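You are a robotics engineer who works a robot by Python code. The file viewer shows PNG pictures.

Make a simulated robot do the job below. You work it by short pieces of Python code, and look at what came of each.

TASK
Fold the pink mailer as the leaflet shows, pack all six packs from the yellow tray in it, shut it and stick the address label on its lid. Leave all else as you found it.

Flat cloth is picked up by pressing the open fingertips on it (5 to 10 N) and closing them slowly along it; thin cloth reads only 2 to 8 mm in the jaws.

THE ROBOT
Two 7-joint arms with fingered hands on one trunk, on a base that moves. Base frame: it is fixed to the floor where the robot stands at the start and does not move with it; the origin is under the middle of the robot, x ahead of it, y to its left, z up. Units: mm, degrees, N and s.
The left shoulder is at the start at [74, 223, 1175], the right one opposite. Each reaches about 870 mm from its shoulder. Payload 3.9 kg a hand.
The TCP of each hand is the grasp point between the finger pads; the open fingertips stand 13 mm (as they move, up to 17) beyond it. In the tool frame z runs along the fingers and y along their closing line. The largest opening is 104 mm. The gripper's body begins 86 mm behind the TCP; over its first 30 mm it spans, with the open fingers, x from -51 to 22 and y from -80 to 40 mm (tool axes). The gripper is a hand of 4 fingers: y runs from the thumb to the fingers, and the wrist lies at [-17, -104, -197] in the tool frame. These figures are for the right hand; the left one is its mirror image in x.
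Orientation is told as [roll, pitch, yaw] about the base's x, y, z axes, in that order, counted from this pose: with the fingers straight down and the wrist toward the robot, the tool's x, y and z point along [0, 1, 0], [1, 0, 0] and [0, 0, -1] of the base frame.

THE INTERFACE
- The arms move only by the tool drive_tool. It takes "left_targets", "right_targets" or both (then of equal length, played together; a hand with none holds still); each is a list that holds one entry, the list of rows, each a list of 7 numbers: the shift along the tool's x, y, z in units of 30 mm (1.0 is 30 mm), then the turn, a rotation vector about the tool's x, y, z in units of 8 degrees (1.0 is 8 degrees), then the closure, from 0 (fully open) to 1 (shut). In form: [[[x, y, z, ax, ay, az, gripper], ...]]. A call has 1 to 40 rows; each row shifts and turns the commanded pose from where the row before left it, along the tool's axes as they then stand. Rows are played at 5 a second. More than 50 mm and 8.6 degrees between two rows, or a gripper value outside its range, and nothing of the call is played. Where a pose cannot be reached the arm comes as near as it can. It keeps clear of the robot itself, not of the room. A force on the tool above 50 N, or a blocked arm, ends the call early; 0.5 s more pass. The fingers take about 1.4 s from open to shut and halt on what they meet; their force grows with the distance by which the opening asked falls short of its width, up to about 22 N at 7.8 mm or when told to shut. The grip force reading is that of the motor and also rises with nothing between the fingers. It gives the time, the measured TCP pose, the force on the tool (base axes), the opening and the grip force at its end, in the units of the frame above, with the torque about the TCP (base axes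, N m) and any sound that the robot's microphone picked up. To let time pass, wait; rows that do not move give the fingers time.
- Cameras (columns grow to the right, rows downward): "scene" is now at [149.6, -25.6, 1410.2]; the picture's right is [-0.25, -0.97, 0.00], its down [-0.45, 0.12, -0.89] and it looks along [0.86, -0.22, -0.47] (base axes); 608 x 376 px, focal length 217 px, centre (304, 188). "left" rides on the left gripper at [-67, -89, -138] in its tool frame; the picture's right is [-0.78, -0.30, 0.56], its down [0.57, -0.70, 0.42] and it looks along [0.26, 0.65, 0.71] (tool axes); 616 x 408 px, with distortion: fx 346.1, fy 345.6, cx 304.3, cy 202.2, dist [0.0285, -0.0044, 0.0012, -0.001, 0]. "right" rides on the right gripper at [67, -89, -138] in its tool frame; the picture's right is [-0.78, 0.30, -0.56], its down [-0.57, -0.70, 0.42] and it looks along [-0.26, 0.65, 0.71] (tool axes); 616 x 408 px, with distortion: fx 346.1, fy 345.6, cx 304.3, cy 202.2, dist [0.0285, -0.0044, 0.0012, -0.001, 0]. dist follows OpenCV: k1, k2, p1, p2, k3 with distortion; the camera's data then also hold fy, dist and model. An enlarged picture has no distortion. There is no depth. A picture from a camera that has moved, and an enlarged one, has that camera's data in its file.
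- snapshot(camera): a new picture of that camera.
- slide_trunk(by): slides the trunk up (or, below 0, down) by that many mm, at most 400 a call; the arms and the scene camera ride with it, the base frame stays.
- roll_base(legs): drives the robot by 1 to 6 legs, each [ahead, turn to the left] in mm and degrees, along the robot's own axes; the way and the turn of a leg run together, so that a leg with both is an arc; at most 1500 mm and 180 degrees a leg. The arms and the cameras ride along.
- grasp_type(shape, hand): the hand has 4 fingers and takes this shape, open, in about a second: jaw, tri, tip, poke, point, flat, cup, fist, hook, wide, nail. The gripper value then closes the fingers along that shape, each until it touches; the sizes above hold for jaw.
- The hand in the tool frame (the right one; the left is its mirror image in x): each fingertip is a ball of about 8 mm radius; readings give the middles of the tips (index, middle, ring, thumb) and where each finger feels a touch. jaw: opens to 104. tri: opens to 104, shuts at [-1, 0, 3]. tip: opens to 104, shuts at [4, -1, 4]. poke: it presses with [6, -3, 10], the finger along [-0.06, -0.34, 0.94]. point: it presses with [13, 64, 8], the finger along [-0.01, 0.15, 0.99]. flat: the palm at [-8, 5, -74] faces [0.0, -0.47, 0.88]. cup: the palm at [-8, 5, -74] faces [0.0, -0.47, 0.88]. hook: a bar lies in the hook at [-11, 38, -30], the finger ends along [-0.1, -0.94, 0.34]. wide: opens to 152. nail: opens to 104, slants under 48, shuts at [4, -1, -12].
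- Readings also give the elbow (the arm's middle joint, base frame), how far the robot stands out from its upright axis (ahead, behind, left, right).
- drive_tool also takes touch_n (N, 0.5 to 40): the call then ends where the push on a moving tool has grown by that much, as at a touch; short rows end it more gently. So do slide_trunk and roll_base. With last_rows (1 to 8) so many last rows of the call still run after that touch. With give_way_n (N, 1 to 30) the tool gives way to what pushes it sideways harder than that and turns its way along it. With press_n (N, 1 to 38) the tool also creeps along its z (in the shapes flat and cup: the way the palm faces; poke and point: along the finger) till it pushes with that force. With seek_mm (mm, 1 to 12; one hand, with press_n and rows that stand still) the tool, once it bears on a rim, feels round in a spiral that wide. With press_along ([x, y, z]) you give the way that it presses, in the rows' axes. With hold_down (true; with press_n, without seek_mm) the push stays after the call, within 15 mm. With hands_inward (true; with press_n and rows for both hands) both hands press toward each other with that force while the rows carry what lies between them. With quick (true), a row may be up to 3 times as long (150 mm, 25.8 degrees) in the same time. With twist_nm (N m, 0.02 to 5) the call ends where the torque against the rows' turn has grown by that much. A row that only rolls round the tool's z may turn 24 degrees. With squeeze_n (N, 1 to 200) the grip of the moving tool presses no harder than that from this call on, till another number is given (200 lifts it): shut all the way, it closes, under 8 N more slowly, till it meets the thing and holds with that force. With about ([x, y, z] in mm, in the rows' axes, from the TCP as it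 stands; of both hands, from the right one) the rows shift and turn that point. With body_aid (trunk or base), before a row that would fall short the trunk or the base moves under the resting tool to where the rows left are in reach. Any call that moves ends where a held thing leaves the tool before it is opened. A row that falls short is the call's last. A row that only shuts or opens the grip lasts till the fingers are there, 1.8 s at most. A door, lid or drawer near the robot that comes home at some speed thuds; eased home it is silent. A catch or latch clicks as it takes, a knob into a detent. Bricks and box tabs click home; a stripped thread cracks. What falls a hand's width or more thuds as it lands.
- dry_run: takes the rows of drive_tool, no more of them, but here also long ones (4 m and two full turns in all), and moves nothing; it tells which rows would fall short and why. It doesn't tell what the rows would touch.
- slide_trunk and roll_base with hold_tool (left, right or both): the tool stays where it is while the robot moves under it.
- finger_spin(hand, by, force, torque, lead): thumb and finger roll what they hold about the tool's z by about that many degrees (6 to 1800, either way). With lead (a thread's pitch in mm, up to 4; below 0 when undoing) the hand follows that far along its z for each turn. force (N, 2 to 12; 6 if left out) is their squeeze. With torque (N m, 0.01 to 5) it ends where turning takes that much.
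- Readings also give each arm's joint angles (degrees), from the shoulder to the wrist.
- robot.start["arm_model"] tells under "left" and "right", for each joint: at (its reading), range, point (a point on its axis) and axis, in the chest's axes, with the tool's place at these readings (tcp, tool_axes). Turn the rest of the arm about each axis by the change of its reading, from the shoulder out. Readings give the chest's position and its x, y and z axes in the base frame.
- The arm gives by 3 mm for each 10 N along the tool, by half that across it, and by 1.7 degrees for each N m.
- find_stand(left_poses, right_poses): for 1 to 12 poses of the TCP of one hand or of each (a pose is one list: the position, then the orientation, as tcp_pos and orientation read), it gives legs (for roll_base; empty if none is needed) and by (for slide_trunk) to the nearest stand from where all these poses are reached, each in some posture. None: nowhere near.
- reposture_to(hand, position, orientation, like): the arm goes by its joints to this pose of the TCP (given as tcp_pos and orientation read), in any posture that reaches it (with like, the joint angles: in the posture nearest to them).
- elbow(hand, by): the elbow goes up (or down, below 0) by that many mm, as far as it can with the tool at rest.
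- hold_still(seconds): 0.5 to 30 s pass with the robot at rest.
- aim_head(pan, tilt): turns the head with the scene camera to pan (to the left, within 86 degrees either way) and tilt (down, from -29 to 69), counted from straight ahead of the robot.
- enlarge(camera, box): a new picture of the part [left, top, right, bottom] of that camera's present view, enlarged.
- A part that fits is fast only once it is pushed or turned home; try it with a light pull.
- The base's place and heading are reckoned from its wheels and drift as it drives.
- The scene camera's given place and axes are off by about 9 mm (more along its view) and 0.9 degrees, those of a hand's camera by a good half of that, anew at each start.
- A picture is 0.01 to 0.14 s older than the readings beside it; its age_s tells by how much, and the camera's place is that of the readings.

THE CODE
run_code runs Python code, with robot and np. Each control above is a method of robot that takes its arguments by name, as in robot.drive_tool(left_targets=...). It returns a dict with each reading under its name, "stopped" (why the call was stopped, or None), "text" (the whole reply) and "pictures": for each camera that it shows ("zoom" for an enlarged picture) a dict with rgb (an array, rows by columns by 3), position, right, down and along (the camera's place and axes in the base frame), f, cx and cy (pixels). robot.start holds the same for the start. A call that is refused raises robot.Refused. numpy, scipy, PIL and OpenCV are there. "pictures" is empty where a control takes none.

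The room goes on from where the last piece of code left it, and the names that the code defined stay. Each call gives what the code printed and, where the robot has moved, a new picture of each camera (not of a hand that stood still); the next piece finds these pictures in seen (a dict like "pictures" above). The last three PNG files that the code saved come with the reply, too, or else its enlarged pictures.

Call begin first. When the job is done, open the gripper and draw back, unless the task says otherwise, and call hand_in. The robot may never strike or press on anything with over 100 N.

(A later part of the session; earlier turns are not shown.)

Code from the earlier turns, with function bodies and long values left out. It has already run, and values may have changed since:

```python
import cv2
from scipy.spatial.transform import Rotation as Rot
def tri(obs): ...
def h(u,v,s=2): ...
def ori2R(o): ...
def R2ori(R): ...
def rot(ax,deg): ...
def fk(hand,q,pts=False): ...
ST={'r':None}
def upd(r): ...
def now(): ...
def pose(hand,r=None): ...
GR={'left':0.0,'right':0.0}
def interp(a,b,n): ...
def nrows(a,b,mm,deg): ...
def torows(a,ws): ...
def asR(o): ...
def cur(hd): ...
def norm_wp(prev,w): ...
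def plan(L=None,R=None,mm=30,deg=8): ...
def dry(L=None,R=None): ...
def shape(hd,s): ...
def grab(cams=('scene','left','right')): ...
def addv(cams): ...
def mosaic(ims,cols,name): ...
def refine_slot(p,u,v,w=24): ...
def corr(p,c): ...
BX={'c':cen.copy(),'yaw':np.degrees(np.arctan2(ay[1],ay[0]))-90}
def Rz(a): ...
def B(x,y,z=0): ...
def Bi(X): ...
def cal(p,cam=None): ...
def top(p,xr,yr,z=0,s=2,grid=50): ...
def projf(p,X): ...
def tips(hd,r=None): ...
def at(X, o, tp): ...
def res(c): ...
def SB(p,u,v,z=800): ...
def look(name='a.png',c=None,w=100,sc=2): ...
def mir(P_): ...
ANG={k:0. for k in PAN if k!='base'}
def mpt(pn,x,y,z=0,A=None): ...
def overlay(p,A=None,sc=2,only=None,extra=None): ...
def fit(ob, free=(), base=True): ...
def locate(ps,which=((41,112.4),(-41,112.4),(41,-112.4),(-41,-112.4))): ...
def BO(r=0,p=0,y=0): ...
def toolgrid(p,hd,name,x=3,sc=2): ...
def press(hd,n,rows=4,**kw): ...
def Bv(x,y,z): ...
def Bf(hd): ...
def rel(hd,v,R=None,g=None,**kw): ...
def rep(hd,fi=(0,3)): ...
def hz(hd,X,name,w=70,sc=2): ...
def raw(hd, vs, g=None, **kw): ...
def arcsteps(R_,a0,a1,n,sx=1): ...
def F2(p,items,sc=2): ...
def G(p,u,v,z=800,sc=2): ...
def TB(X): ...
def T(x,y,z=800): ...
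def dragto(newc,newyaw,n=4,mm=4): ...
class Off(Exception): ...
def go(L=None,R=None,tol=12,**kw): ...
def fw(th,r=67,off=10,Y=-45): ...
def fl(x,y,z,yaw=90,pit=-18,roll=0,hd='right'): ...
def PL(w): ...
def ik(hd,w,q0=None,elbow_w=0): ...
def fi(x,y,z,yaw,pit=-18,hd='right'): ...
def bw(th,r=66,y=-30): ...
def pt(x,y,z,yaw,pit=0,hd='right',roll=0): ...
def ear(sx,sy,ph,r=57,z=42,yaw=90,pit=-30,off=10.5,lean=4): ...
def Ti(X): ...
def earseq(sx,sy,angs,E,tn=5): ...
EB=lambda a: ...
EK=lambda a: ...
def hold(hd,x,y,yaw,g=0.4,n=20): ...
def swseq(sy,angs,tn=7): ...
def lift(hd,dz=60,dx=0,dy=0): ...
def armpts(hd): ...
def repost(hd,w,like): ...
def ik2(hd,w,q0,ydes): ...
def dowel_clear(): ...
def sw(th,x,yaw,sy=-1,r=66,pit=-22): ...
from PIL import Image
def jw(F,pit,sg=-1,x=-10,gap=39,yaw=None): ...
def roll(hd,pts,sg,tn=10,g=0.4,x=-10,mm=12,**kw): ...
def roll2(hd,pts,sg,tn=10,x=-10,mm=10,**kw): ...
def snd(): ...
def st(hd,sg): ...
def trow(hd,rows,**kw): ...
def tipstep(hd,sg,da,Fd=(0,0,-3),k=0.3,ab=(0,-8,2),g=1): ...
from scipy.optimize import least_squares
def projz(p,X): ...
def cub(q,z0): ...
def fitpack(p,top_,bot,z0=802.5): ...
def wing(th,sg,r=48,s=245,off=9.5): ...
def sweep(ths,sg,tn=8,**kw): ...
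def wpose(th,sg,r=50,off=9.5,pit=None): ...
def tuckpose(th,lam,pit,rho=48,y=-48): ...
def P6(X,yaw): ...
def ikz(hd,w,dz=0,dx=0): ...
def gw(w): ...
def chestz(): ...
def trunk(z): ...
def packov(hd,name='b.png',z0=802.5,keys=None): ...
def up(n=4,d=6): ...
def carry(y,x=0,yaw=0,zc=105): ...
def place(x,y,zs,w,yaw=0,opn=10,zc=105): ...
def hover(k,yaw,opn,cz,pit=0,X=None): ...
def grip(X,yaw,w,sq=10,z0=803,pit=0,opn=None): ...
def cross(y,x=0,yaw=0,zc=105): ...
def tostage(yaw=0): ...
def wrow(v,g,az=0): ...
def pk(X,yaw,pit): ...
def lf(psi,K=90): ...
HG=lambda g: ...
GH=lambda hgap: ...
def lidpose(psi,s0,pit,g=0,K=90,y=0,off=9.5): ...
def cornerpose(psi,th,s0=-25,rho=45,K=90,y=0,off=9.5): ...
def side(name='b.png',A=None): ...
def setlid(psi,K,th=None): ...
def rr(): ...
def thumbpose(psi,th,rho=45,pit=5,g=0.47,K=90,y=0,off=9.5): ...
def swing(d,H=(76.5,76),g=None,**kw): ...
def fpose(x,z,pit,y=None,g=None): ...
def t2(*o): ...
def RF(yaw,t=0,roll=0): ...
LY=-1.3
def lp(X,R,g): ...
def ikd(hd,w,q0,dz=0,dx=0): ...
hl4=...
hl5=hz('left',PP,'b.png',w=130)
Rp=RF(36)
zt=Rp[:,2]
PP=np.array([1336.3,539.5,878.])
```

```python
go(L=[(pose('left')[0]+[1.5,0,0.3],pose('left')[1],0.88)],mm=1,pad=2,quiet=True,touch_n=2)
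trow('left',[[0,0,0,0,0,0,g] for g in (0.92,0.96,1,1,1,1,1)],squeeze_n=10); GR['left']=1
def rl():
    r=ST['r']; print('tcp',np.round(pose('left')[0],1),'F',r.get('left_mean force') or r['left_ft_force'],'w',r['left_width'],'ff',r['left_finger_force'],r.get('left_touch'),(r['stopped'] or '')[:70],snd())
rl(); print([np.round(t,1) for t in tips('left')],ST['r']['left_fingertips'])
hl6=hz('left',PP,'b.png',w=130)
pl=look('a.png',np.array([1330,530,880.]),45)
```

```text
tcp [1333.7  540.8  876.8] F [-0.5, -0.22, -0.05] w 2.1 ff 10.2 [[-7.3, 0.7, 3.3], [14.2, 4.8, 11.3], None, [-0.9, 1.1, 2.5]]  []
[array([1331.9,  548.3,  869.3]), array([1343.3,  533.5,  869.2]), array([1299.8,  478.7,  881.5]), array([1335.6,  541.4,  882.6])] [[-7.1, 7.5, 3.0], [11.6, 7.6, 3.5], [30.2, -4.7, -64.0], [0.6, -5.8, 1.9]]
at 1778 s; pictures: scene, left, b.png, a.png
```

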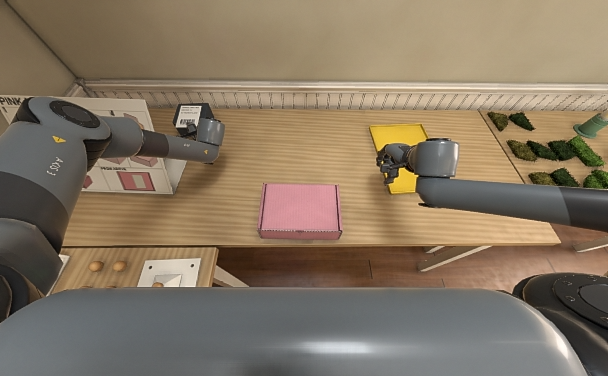

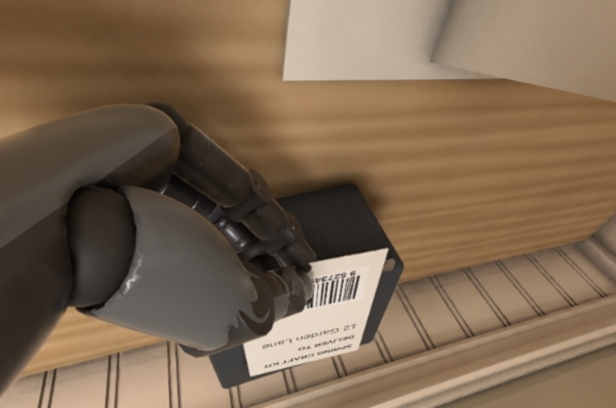

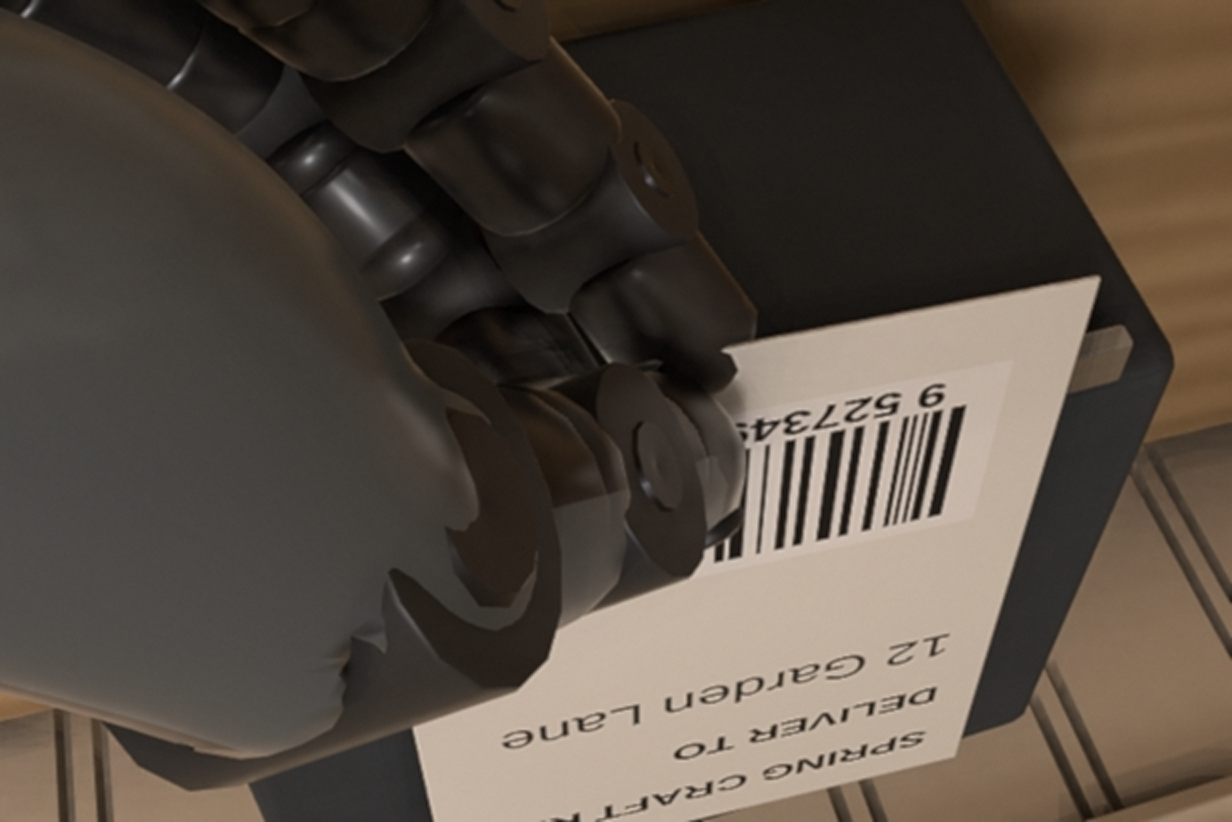

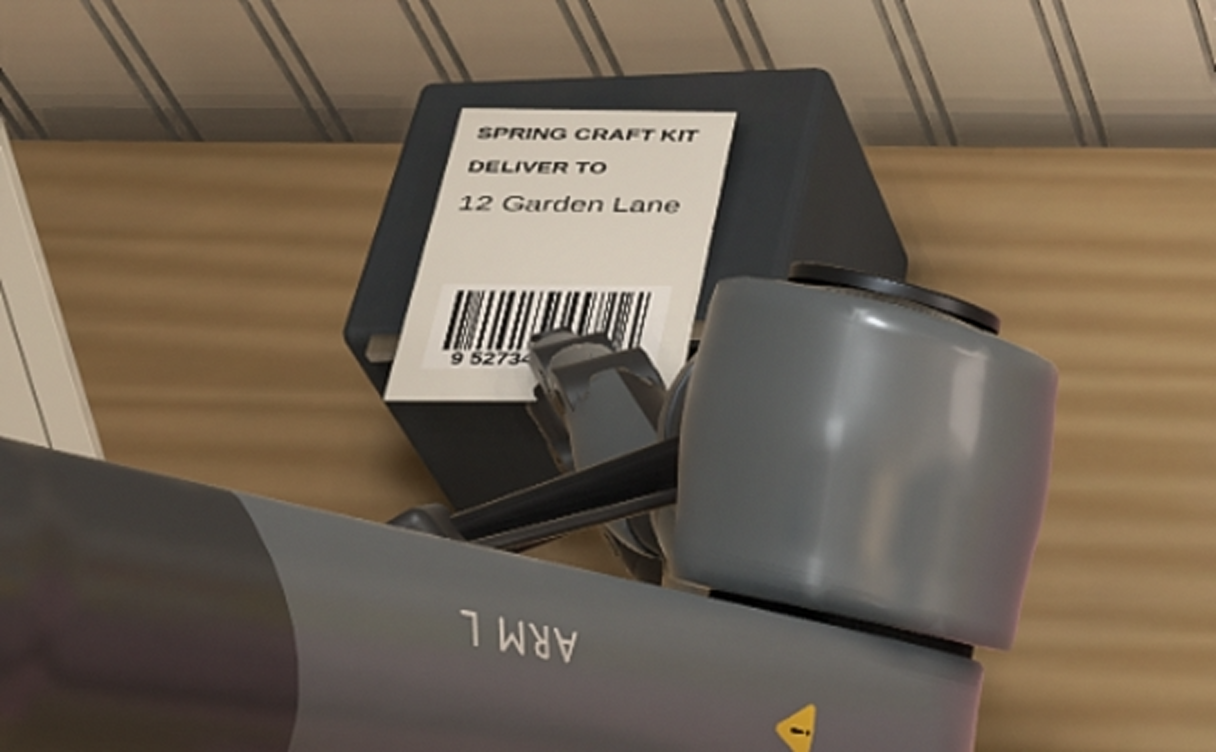

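```python
P,R=pose('left')
go(L=[(P+[-8,0,0.5],R,1)],mm=1.5,pad=3,quiet=True,touch_n=4); rl()
if not ST['r']['stopped']:
    go(L=[(P+[-14,-3,35],R,1)],mm=4,pad=3,quiet=True,touch_n=4); rl()
print(ST['r']['left_fingertips'])
hl6=hz('left',pose('left')[0]+[50,10,0],'b.png',w=150)
pl=look('a.png',np.array([1330,530,900.]),45)
```

```text
tcp [1326.4  541.1  879. ] F [-0.37, 0.07, -0.16] w 1.5 ff 10.0 [[-7.1, 1.3, 2.4], [11.2, 0.5, 3.4], None, [-0.1, -0.5, 1.4]]  []
tcp [1319.3  536.4  910.2] F [-0.35, 0.16, 0.2] w 1.1 ff 10.3 [[-7.1, -0.3, 2.2], [11.0, 0.0, 3.1], None, [0.2, 0.0, 2.2]]  []
[[-7.2, 5.9, 3.0], [11.0, 6.9, 4.4], [30.5, -4.5, -63.9], [0.6, -5.8, 1.9]]
at 1783 s; pictures: scene, left, b.png, a.png
```

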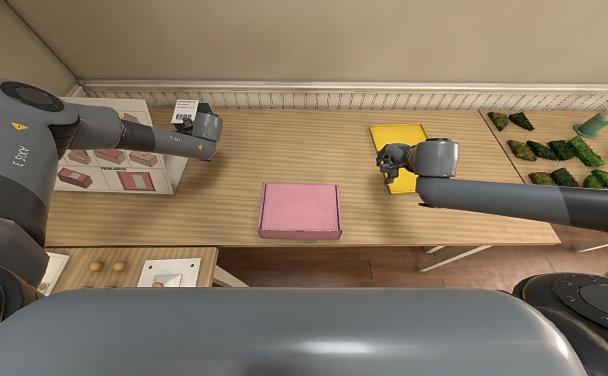

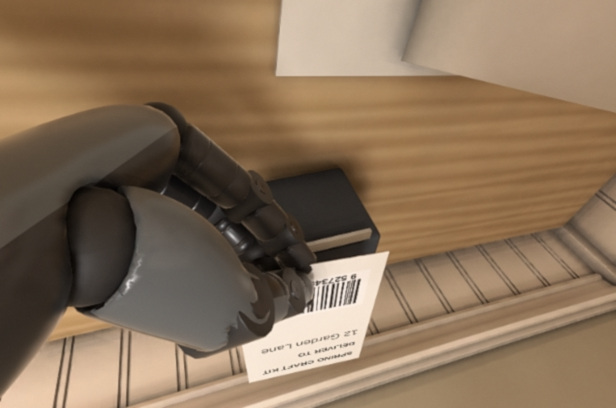

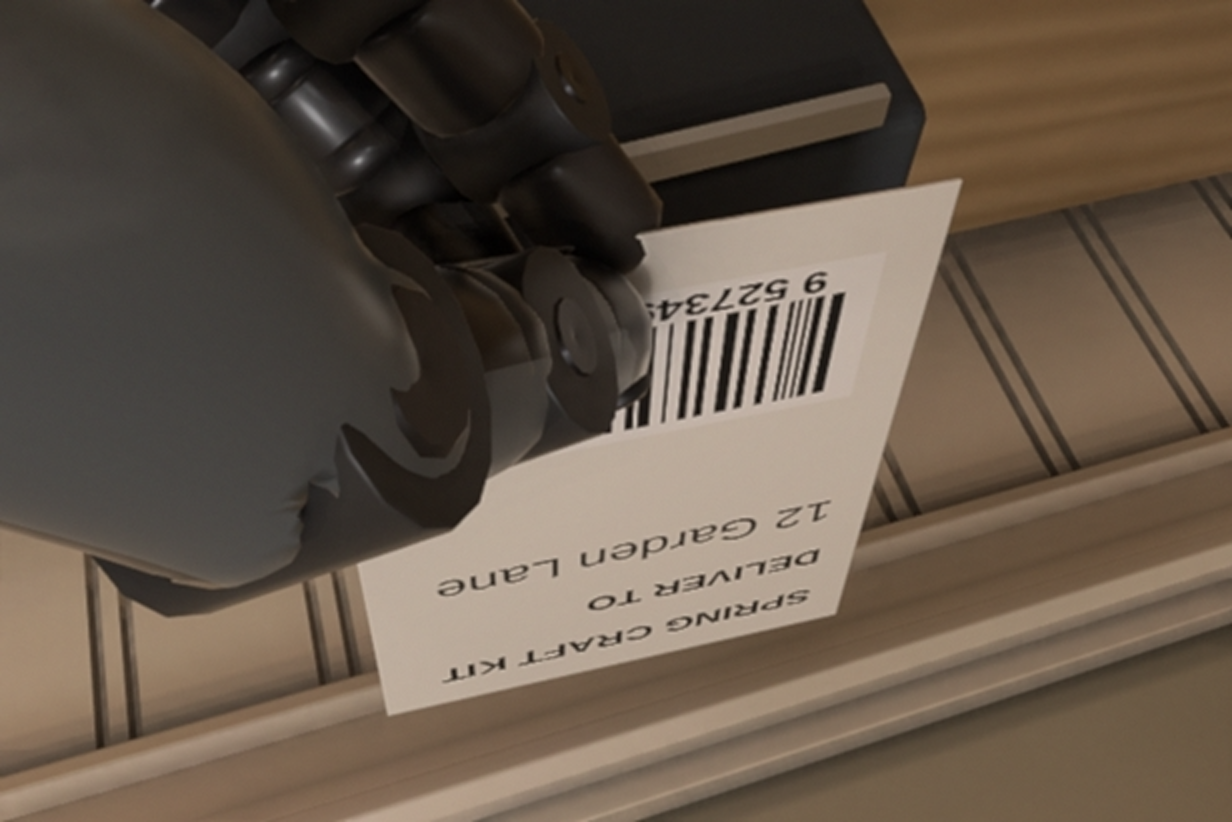

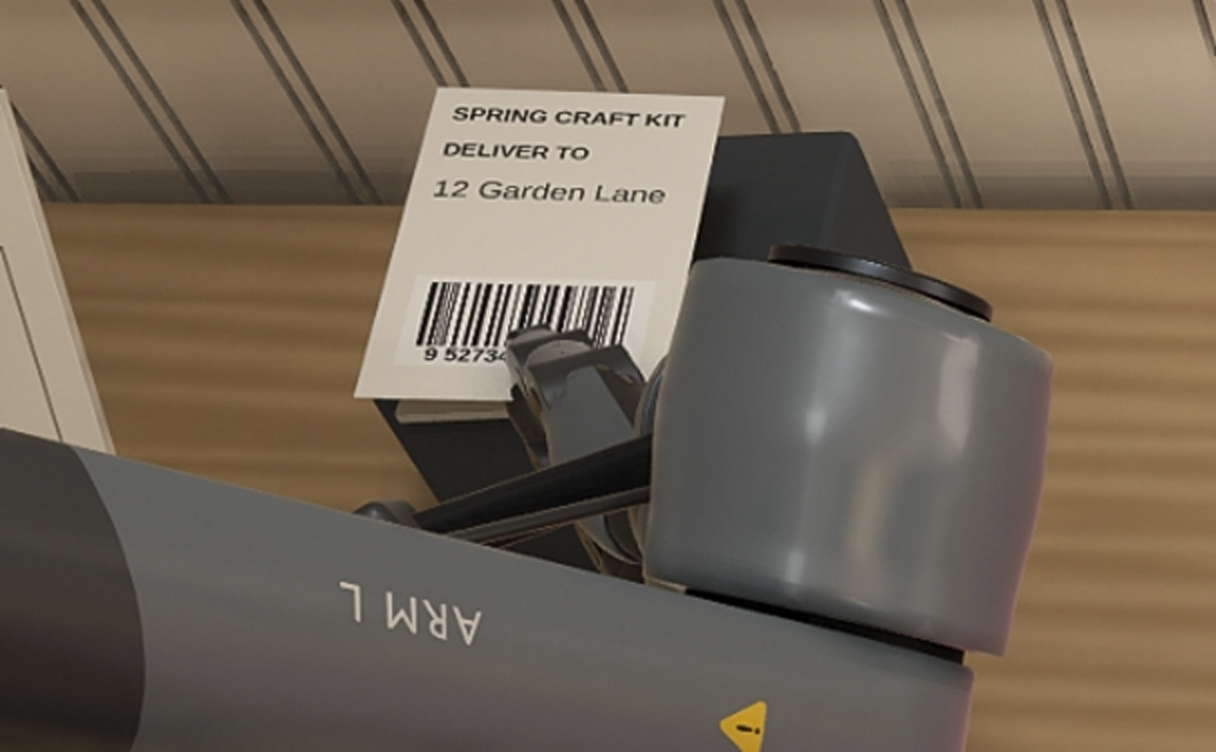

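```python
LW,LLn=38.0,115.0
Hl=cv2.getPerspectiveTransform(np.float32([(468,146),(936,128),(731,652),(324,691)]),np.float32([(0,-LW),(0,LW),(LLn,LW),(LLn,-LW)]))
bc=cv2.perspectiveTransform(np.float32([[(829,230),(793,340)]]),Hl)[0]; print(bc)
def fitlab(obs,x0=None,w=1.0):
    P,R=pose('left')
    def mk(x): return Rot.from_rotvec(x[:3]).as_matrix(),x[3:]
    R0=Rp.T@Rz(LY); t0=np.array([0.2,0,2.2])-R0@np.array([10,-12,0.])
    x0=np.r_[Rot.from_matrix(R0).as_rotvec(),t0] if x0 is None else x0
    def res(x):
        Q,t=mk(x); o=[]
        for p,uv,l,wt in obs: o+=list(wt*(projf(p,P+R@(Q@np.r_[l,0]+t))[0]-np.array(h(*uv,2))))
        o.append(w*(Q.T@(np.array([0.2,0,2.2])-t))[2]); return np.array(o)
    s=least_squares(res,x0); Q,t=mk(s.x); print('res',np.round(s.fun,1)); print('pinch in label',Q.T@(np.array([0.2,0,2.2])-t),'world rpy',Rot.from_matrix(R@Q).as_euler('xyz',degrees=True)); return s.x,Q,t
obs=[(hl6,(961,179),(0,LW),1),(hl6,(836,614),(LLn,LW),1),(hl6,(388,715),(LLn,-LW),1),(hl6,(845,294),bc[0],1),(hl6,(825,391),bc[1],1)]
xl,QL,tL=fitlab(obs)
xl,QL,tL=fitlab(obs+[(pl,(438,87),(LLn,LW),.3),(pl,(725,96),(LLn,-LW),.3),(pl,(355,397),(0,LW),.3)])
P,R=pose('left')
go(L=[(P+[-10,-60,40],R,1),(np.array([1230,300,1010.]),R,1)],mm=14,pad=2,quiet=True); rl()
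def labpose(far,tau,yaw=0,roll=0):
    """left pose that puts the middle of the label's far edge at box point `far`, nose down by tau"""
    Rl=Rz(BX['yaw']+yaw)@rot(np.array([0,1.,0]),tau)@rot(np.array([1.,0,0]),roll); Rt=Rl@QL.T
    return (B(*far)-Rt@(QL@np.array([LLn,0,0])+tL),Rt,1)
C=np.array(ST['r']['chest position']);CA=np.array(ST['r']['chest axes']).T
for dz,dx in ((120,0),(60,0),(120,-100),(60,-100),(0,-100),(0,-160)):
    print(dz,dx,end=' '); ql=ikd('left',labpose((57,-20,80),22),[45,-7,-106,71,30,-108,-33],dz,dx)
```

```text
[[19.  26.1]
 [41.5 27. ]]
res [-0.4  0.2 -1.3  0.8  0.9 -0.4 -0.7 -0.6  1.3 -0.3 -1.9]
pinch in label [  6.  -11.4  -1.9] world rpy [ 4.9 -4.7 -2.7]
res [-0.3  0.  -1.   0.6  0.6 -0.5 -0.8 -0.6  1.3 -0.3  0.2 -1.3  0.1 -1.1  0.  -1.2 -2.4]
pinch in label [  6.7 -11.1  -2.4] world rpy [ 5.  -4.6 -2.5]
  off left [2.5 1.3 1.4] 0.2
tcp [1232.5  301.3 1011.4] F [0.2, 0.01, 0.64] w 1.0 ff 9.6 [[-7.3, -0.1, 1.5], [10.4, -1.2, 3.3], None, [-1.0, 0.3, 3.1]]  []
120 0 [  46.   -1. -100.   82.   35. -103.  -43.] 0.0 elb T [-32. 207. 400.] wr T [ -35. -125.  289.]
60 0 [  48.    3.  -94.   93.   36. -112.  -43.] 0.0 elb T [-19. 220. 349.] wr T [ -35. -125.  289.]
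120 -100 [ 53.  -3. -95.  66.  39. -94. -54.] 0.0 elb T [-114.  189.  424.] wr T [ -35. -125.  289.]
60 -100 [  55.    2.  -90.   79.   39. -103.  -54.] 0.0 elb T [-96. 209. 377.] wr T [ -35. -125.  289.]
0 -100 [  57.    5.  -84.   88.   41. -111.  -54.] 0.0 elb T [-84. 220. 330.] wr T [ -35. -125.  289.]
0 -160 [  62.    3.  -83.   76.   43. -104.  -61.] 0.0 elb T [-135.  206.  349.] wr T [ -35. -125.  289.]
at 1788 s; pictures: scene, left
```

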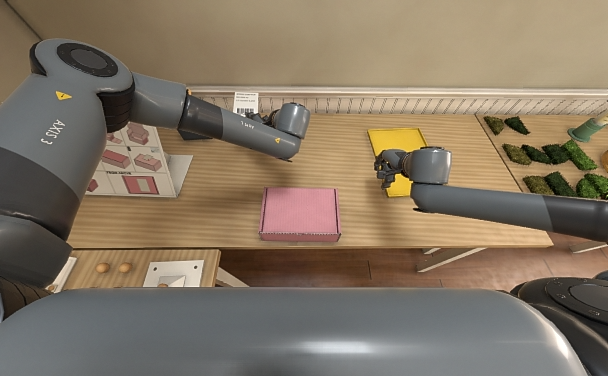

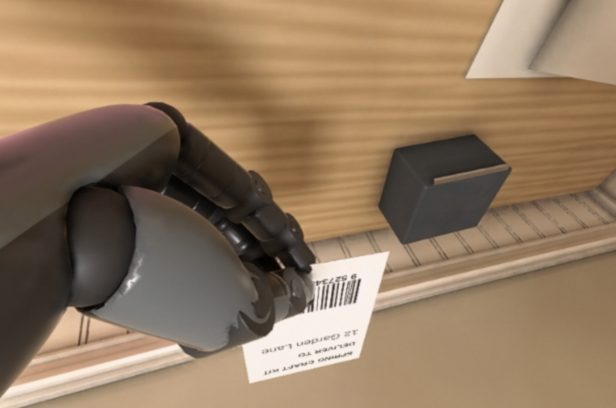

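```python
trunk(1395); rl()
def pokeR(x,y,z,yaw=110,pit=-10):
    R=BO(0,pit,yaw); return (B(x,y,z)-R@np.array([6,-3,10.]),R,0)
C=np.array(ST['r']['chest position']);CA=np.array(ST['r']['chest axes']).T
for yaw,pit in ((90,0),(110,0),(110,-15),(125,-15)):
    print(yaw,pit,end=' '); ikd('right',pokeR(47,-20,84,yaw,pit),None)
r=dry(R=[pokeR(110,-300,220,50,0),pokeR(110,-260,200,110,-15)])
r=dry(L=[labpose((120,30,200),10),labpose((57,-20,130),22),labpose((57,-20,80),22)])
```

```text
chest 1396.2 R [1023.9, -92.0, 1033.2] L [1231.9, 300.7, 1118.3] [509, 482, 540, 518]
tcp [1231.9  300.7 1118.3] F [0.3, 0.2, -0.8] w 1.0 ff 10.4 [[-7.5, -0.4, 2.1], [10.6, 0.1, 2.5], None, [-1.2, 0.0, 3.1]]  []
90 0 [ 43.  44. -77.  98.  78. -37. -37.] 0.0 elb T [ -41. -339.  448.] wr T [159. -94. 293.]
110 0 [ 38.  36. -64.  90.  85. -58. -65.] 0.0 elb T [ -46. -308.  416.] wr T [193. -81. 293.]
110 -15 [  60.   38. -110.   67.  -12.   46.   52.] 0.0 elb T [  11. -298.  488.] wr T [ 209. -128.  259.]
125 -15 [  63.   30. -114.   54.  -14.   60.   47.] 0.0 elb T [  27. -257.  484.] wr T [ 242. -105.  259.]
every row is in reach
right fingertips at the last pose, as now bent (base frame): [[1028.0, -75.0, 1018.0], [1048.0, -70.0, 1018.0], [1069.0, -67.0, 1021.0], [1052.0, -136.0, 1002.0]]
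every row is in reach
left fingertips at the last pose, as now bent (base frame): [[910.0, 146.0, 919.0], [919.0, 131.0, 914.0], [882.0, 80.0, 946.0], [918.0, 141.0, 929.0]]
at 1790 s; pictures: scene, right, left
```

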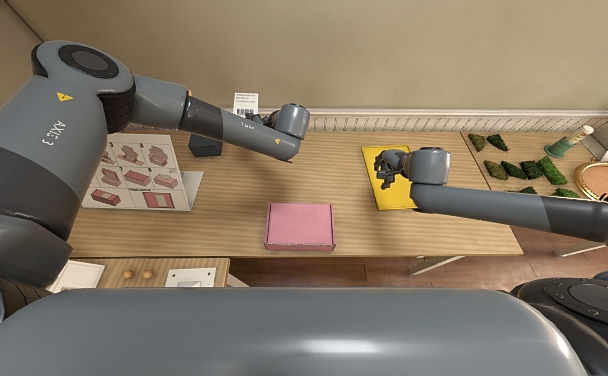

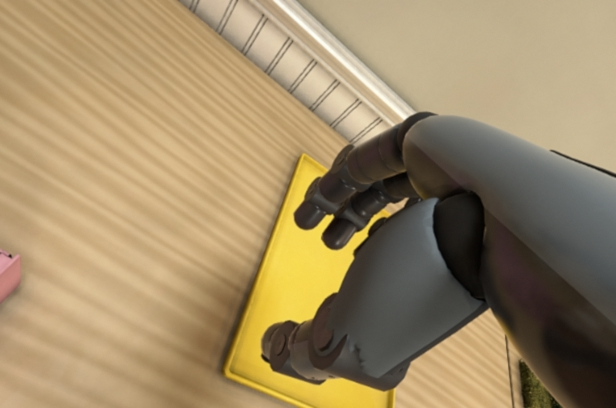

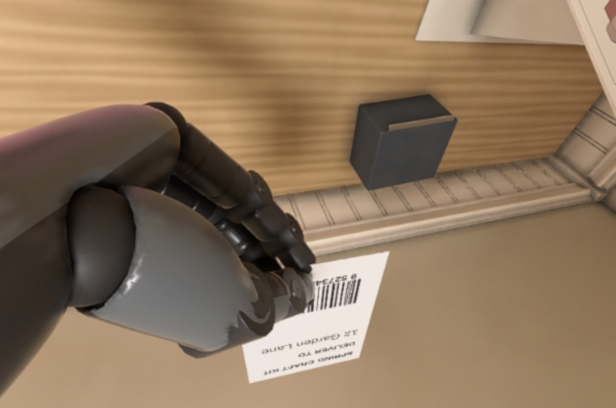

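```python
shape('right','poke')
go(R=[pokeR(110,-300,220,45,0),pokeR(80,-215,170,90,0)],mm=25,deg=7,pad=2); print(ST['r']['right_joint angles'],ST['r']['right_fingertips'])
ANG.update(K=90,lid=92,tuck=88,F=90.5)
pb=look(None,B(0,0,60),62); Image.fromarray(overlay(pb,only=['lid','F','rL','rR','base'])).save('a.png')
gr=cal(grab(('right',))['right']); Image.fromarray(overlay(gr,only=['lid','F','rL','rR','base'])).save('b.png')
```

```text
R [1023.1  -55.9  981.8] [ 0.1 -0.3 82.9] F [ 0.2  0.8 -0.1] w 0.0 ff 0.1 elb [ 756.8 -268.4 1380.5]
  > left_touch: [[-6.7, 0.1, 2.2], [11.3, -0.2, 3.3], -, [-0.8, -0.8, 2.6]]
[58.6, 73.3, -84.4, 101.9, 122.5, -41.6, -73.0] [[6.2, -8.8, -1.9], [-11.1, -3.1, -45.8], [-29.5, -6.6, -53.9], [16.6, -2.6, -34.7]]
at 1795 s; pictures: scene, right, left, a.png, b.png
```

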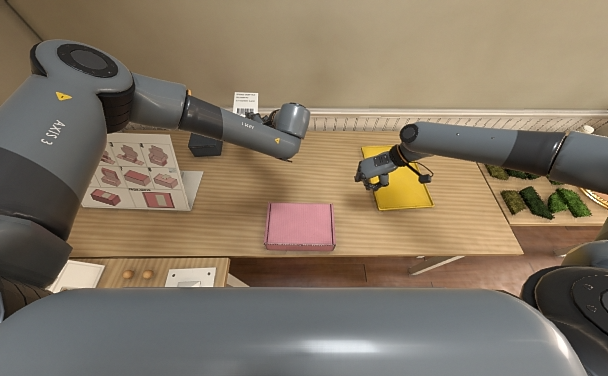

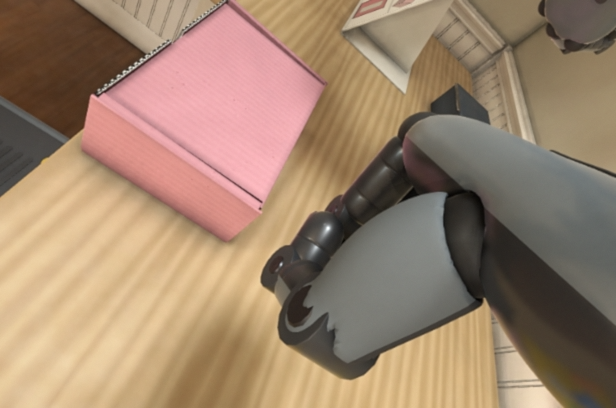

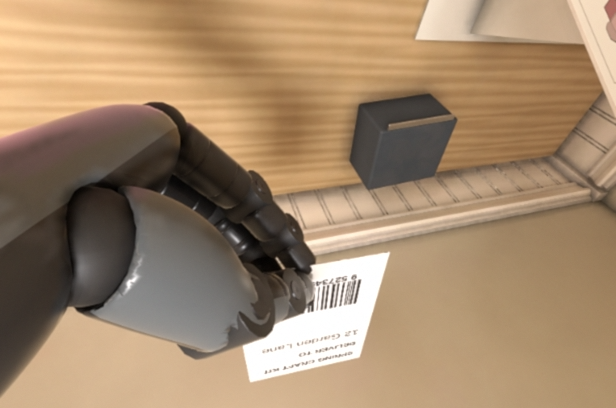

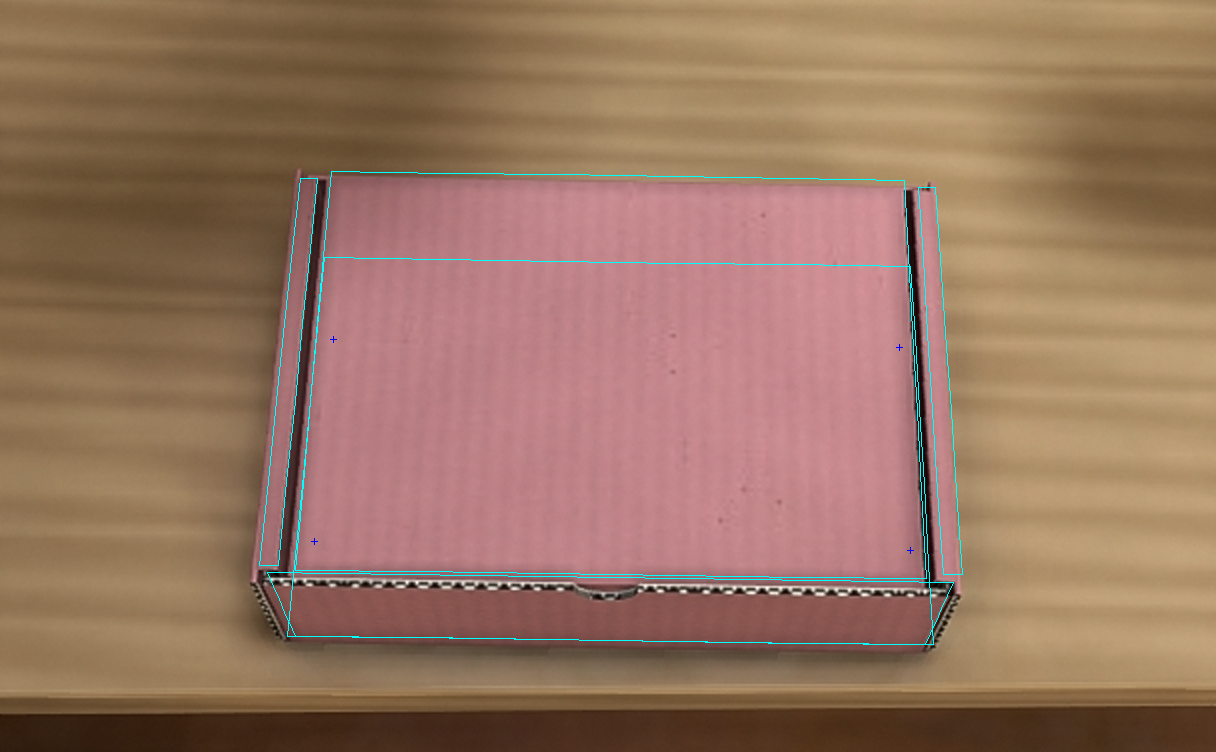

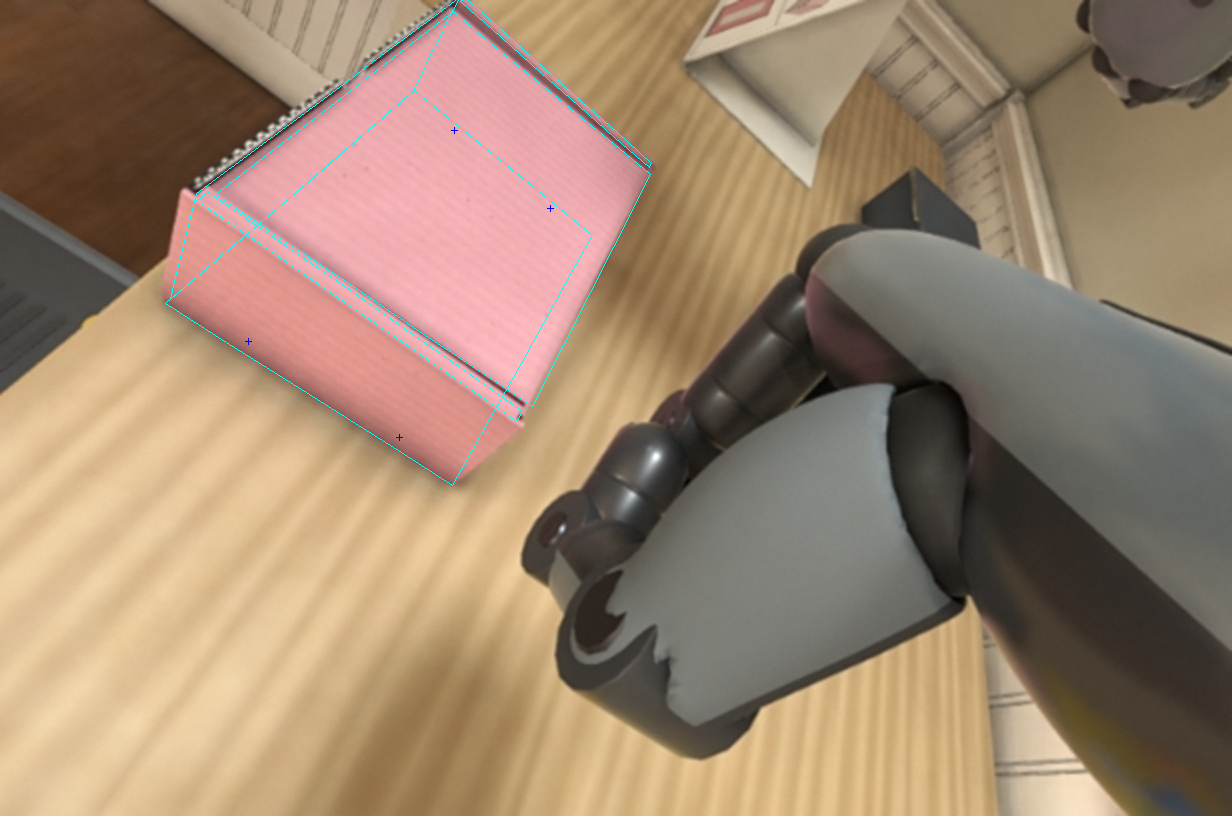

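```python
ob=F2(pb,[((301,173),'oL',(77.5,195)),((928,185),'oR',(77.5,-195)),((256,581),'oL',(-77.5,195)),((956,593),'oR',(-77.5,-195)),((288,639),'base',(-77.5,119)),((926,651),'base',(-77.5,-119)),((606,586),'F',(-152,0))])+F2(gr,[((186,190),'oR',(-77.5,-195)),((521,423),'oR',(77.5,-195)),((166,302),'base',(-77.5,-119)),((455,482),'base',(77.5,-119))])
fit(ob); print(BX)
go(L=[labpose((140,40,200),10),labpose((57,-20,130),22)],mm=14,deg=4,pad=2,quiet=True); rl()
go(L=[labpose((57,-20.2,92),22)],mm=4,deg=4,pad=3,quiet=True,touch_n=2); rl(); print(ST['r']['left_joint angles'])
def labov(p,name,extra=True):
    P,R=pose('left'); Lc=[P+R@(QL@np.array([u,v,0])+tL) for u,v in ((0,-LW),(0,LW),(LLn,LW),(LLn,-LW))]
    im=overlay(p,only=['lid','F','rL','rR']); px=lambda X: np.round((projf(p,X)+0.5)*2-0.5).astype(np.int32)
    if extra: cv2.polylines(im,[px(np.array(Lc))],True,(255,255,0),1)
    cv2.polylines(im,[px(np.array([B(x,y,77-(76-x)*0.035) for x,y in ((57,18),(57,-58.5),(-58,-58.5),(-58,18))]))],True,(0,160,0),1)
    Image.fromarray(im).save(name); return [np.round(Bi(c),1) for c in Lc]
gr=cal(grab(('right',))['right']); print(labov(gr,'b.png'))
gl=cal(grab(('left',))['left']); labov(gl,'c.png')
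pb=look(None,B(0,0,60),62); labov(pb,'a.png')
```

```text
fit: shift [-1.3  1.5 -0. ] {} res [-2.  -0.8  1.8 -1.9 -1.5 -0.3  1.5 -1.3 -2.6  1.6  2.   0.1  0.3 -2.5 -0.7 -0.6  0.8 -0.4 -2.1 -2.  -1.4  0.3]
{'c': array([961.6, 166.5, 802. ]), 'yaw': np.float64(-7.057779752578844)}
tcp [911.4 140.3 971.6] F [-0.77, 0.45, -0.37] w 1.4 ff 10.3 [[-6.4, -0.4, 2.4], [11.0, -0.3, 2.4], None, [-1.2, -1.1, 1.9]]  []
tcp [912.7 141.2 934.6] F [0.04, -0.03, -0.36] w 1.4 ff 9.6 [[-6.7, 0.1, 2.4], [11.2, -0.9, 2.4], None, [-1.1, -0.5, 1.5]]  []
[66.9, -0.4, -109.1, 90.3, 56.8, -94.6, -30.4]
[array([-49.1, -56.9, 136.4]), array([-49. ,  19.1, 136.4]), array([57.4, 19. , 92.9]), array([ 57.3, -57. ,  92.8])]
at 1804 s; pictures: scene, left, b.png, c.png, a.png
```

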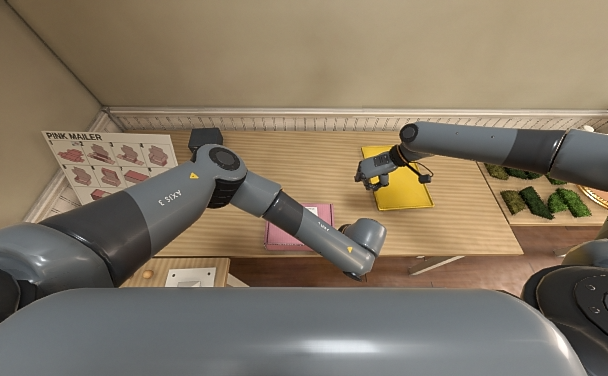

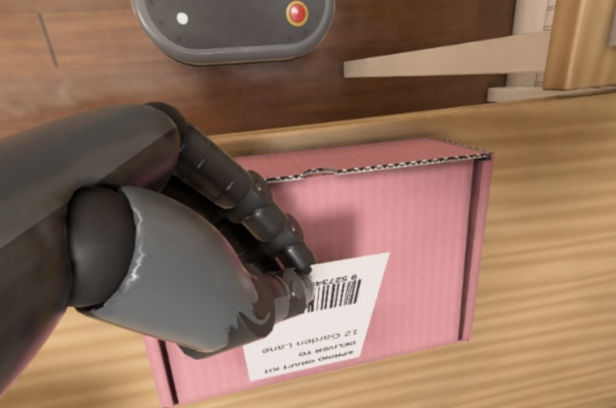

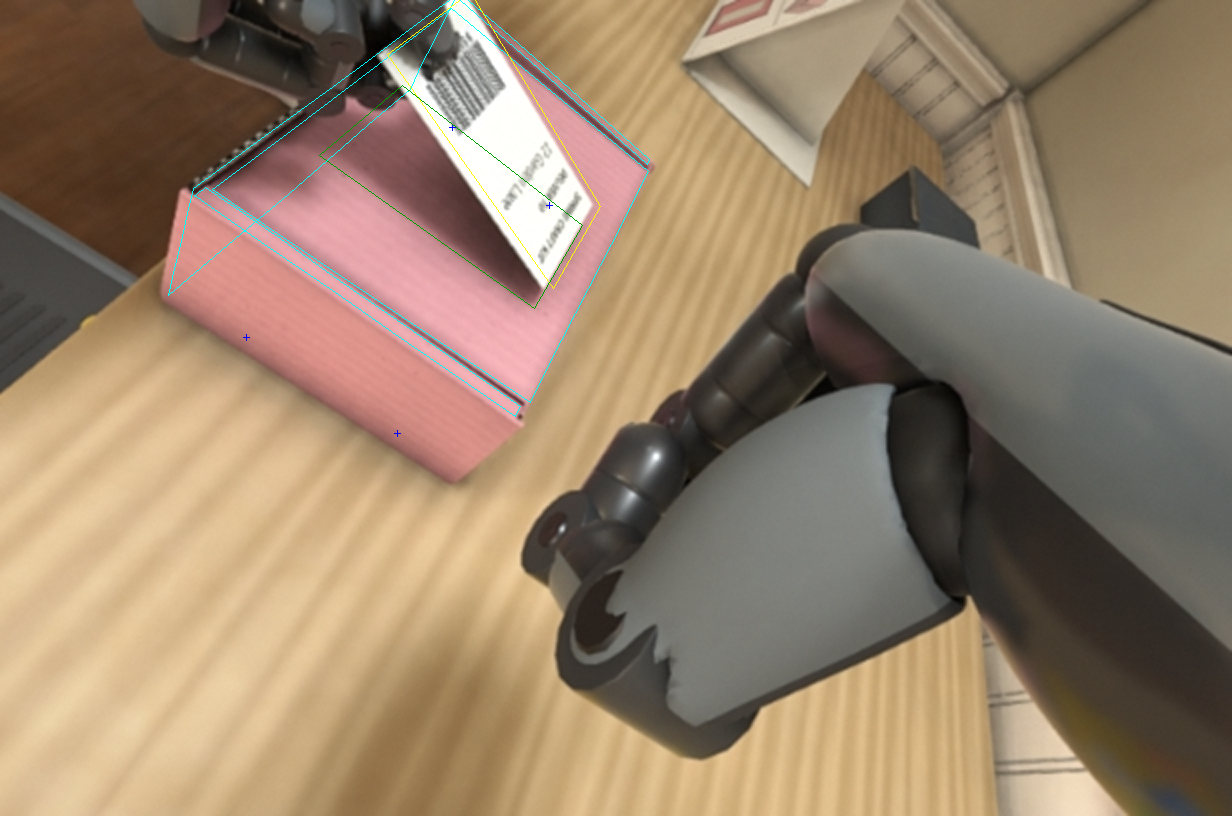

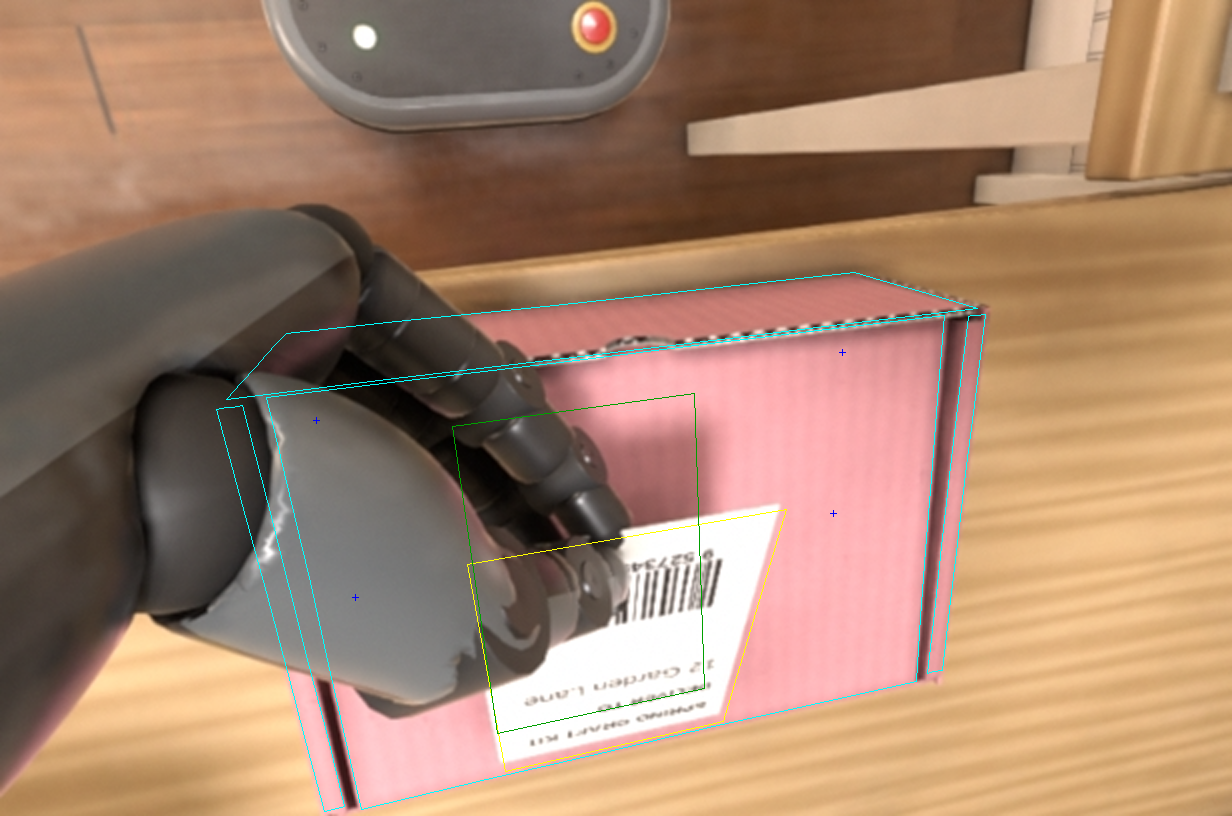

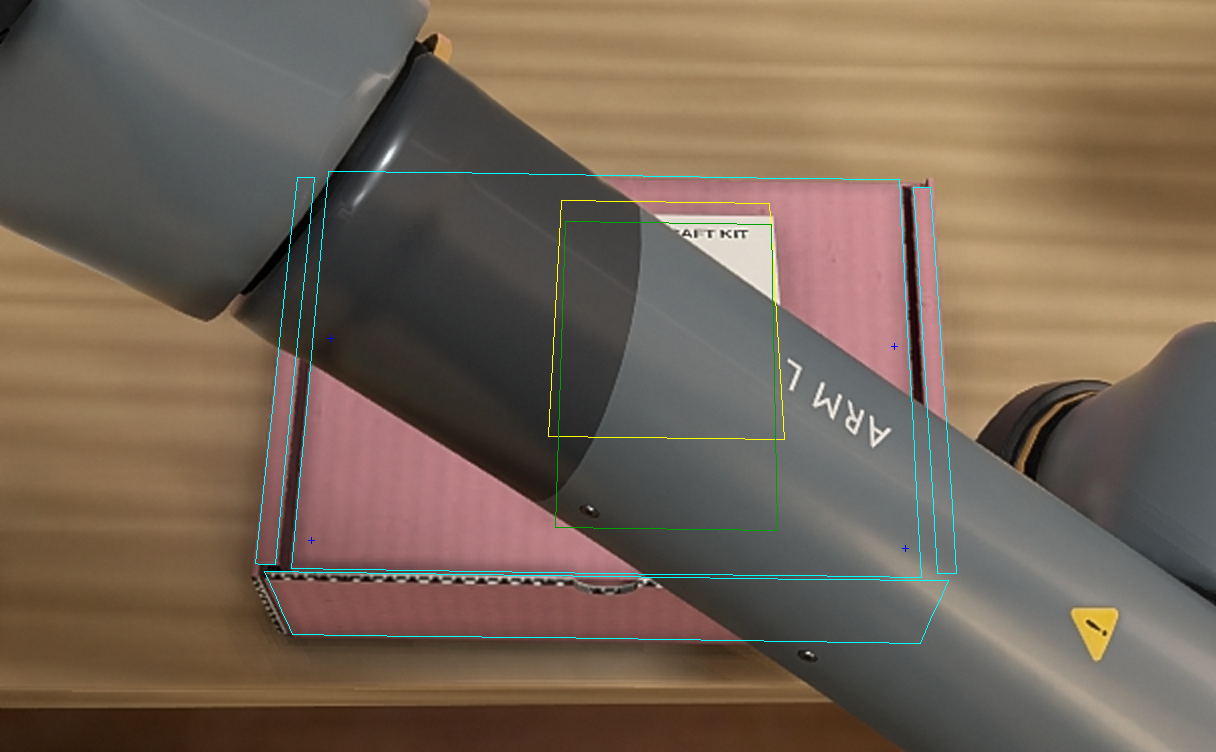

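```python
hA=hz('left',B(10,-20,105),'a.png',w=140)
hB=hz('right',B(0,-20,100),'b.png',w=130)
```

```text
at 1804 s; pictures: a.png, b.png
```

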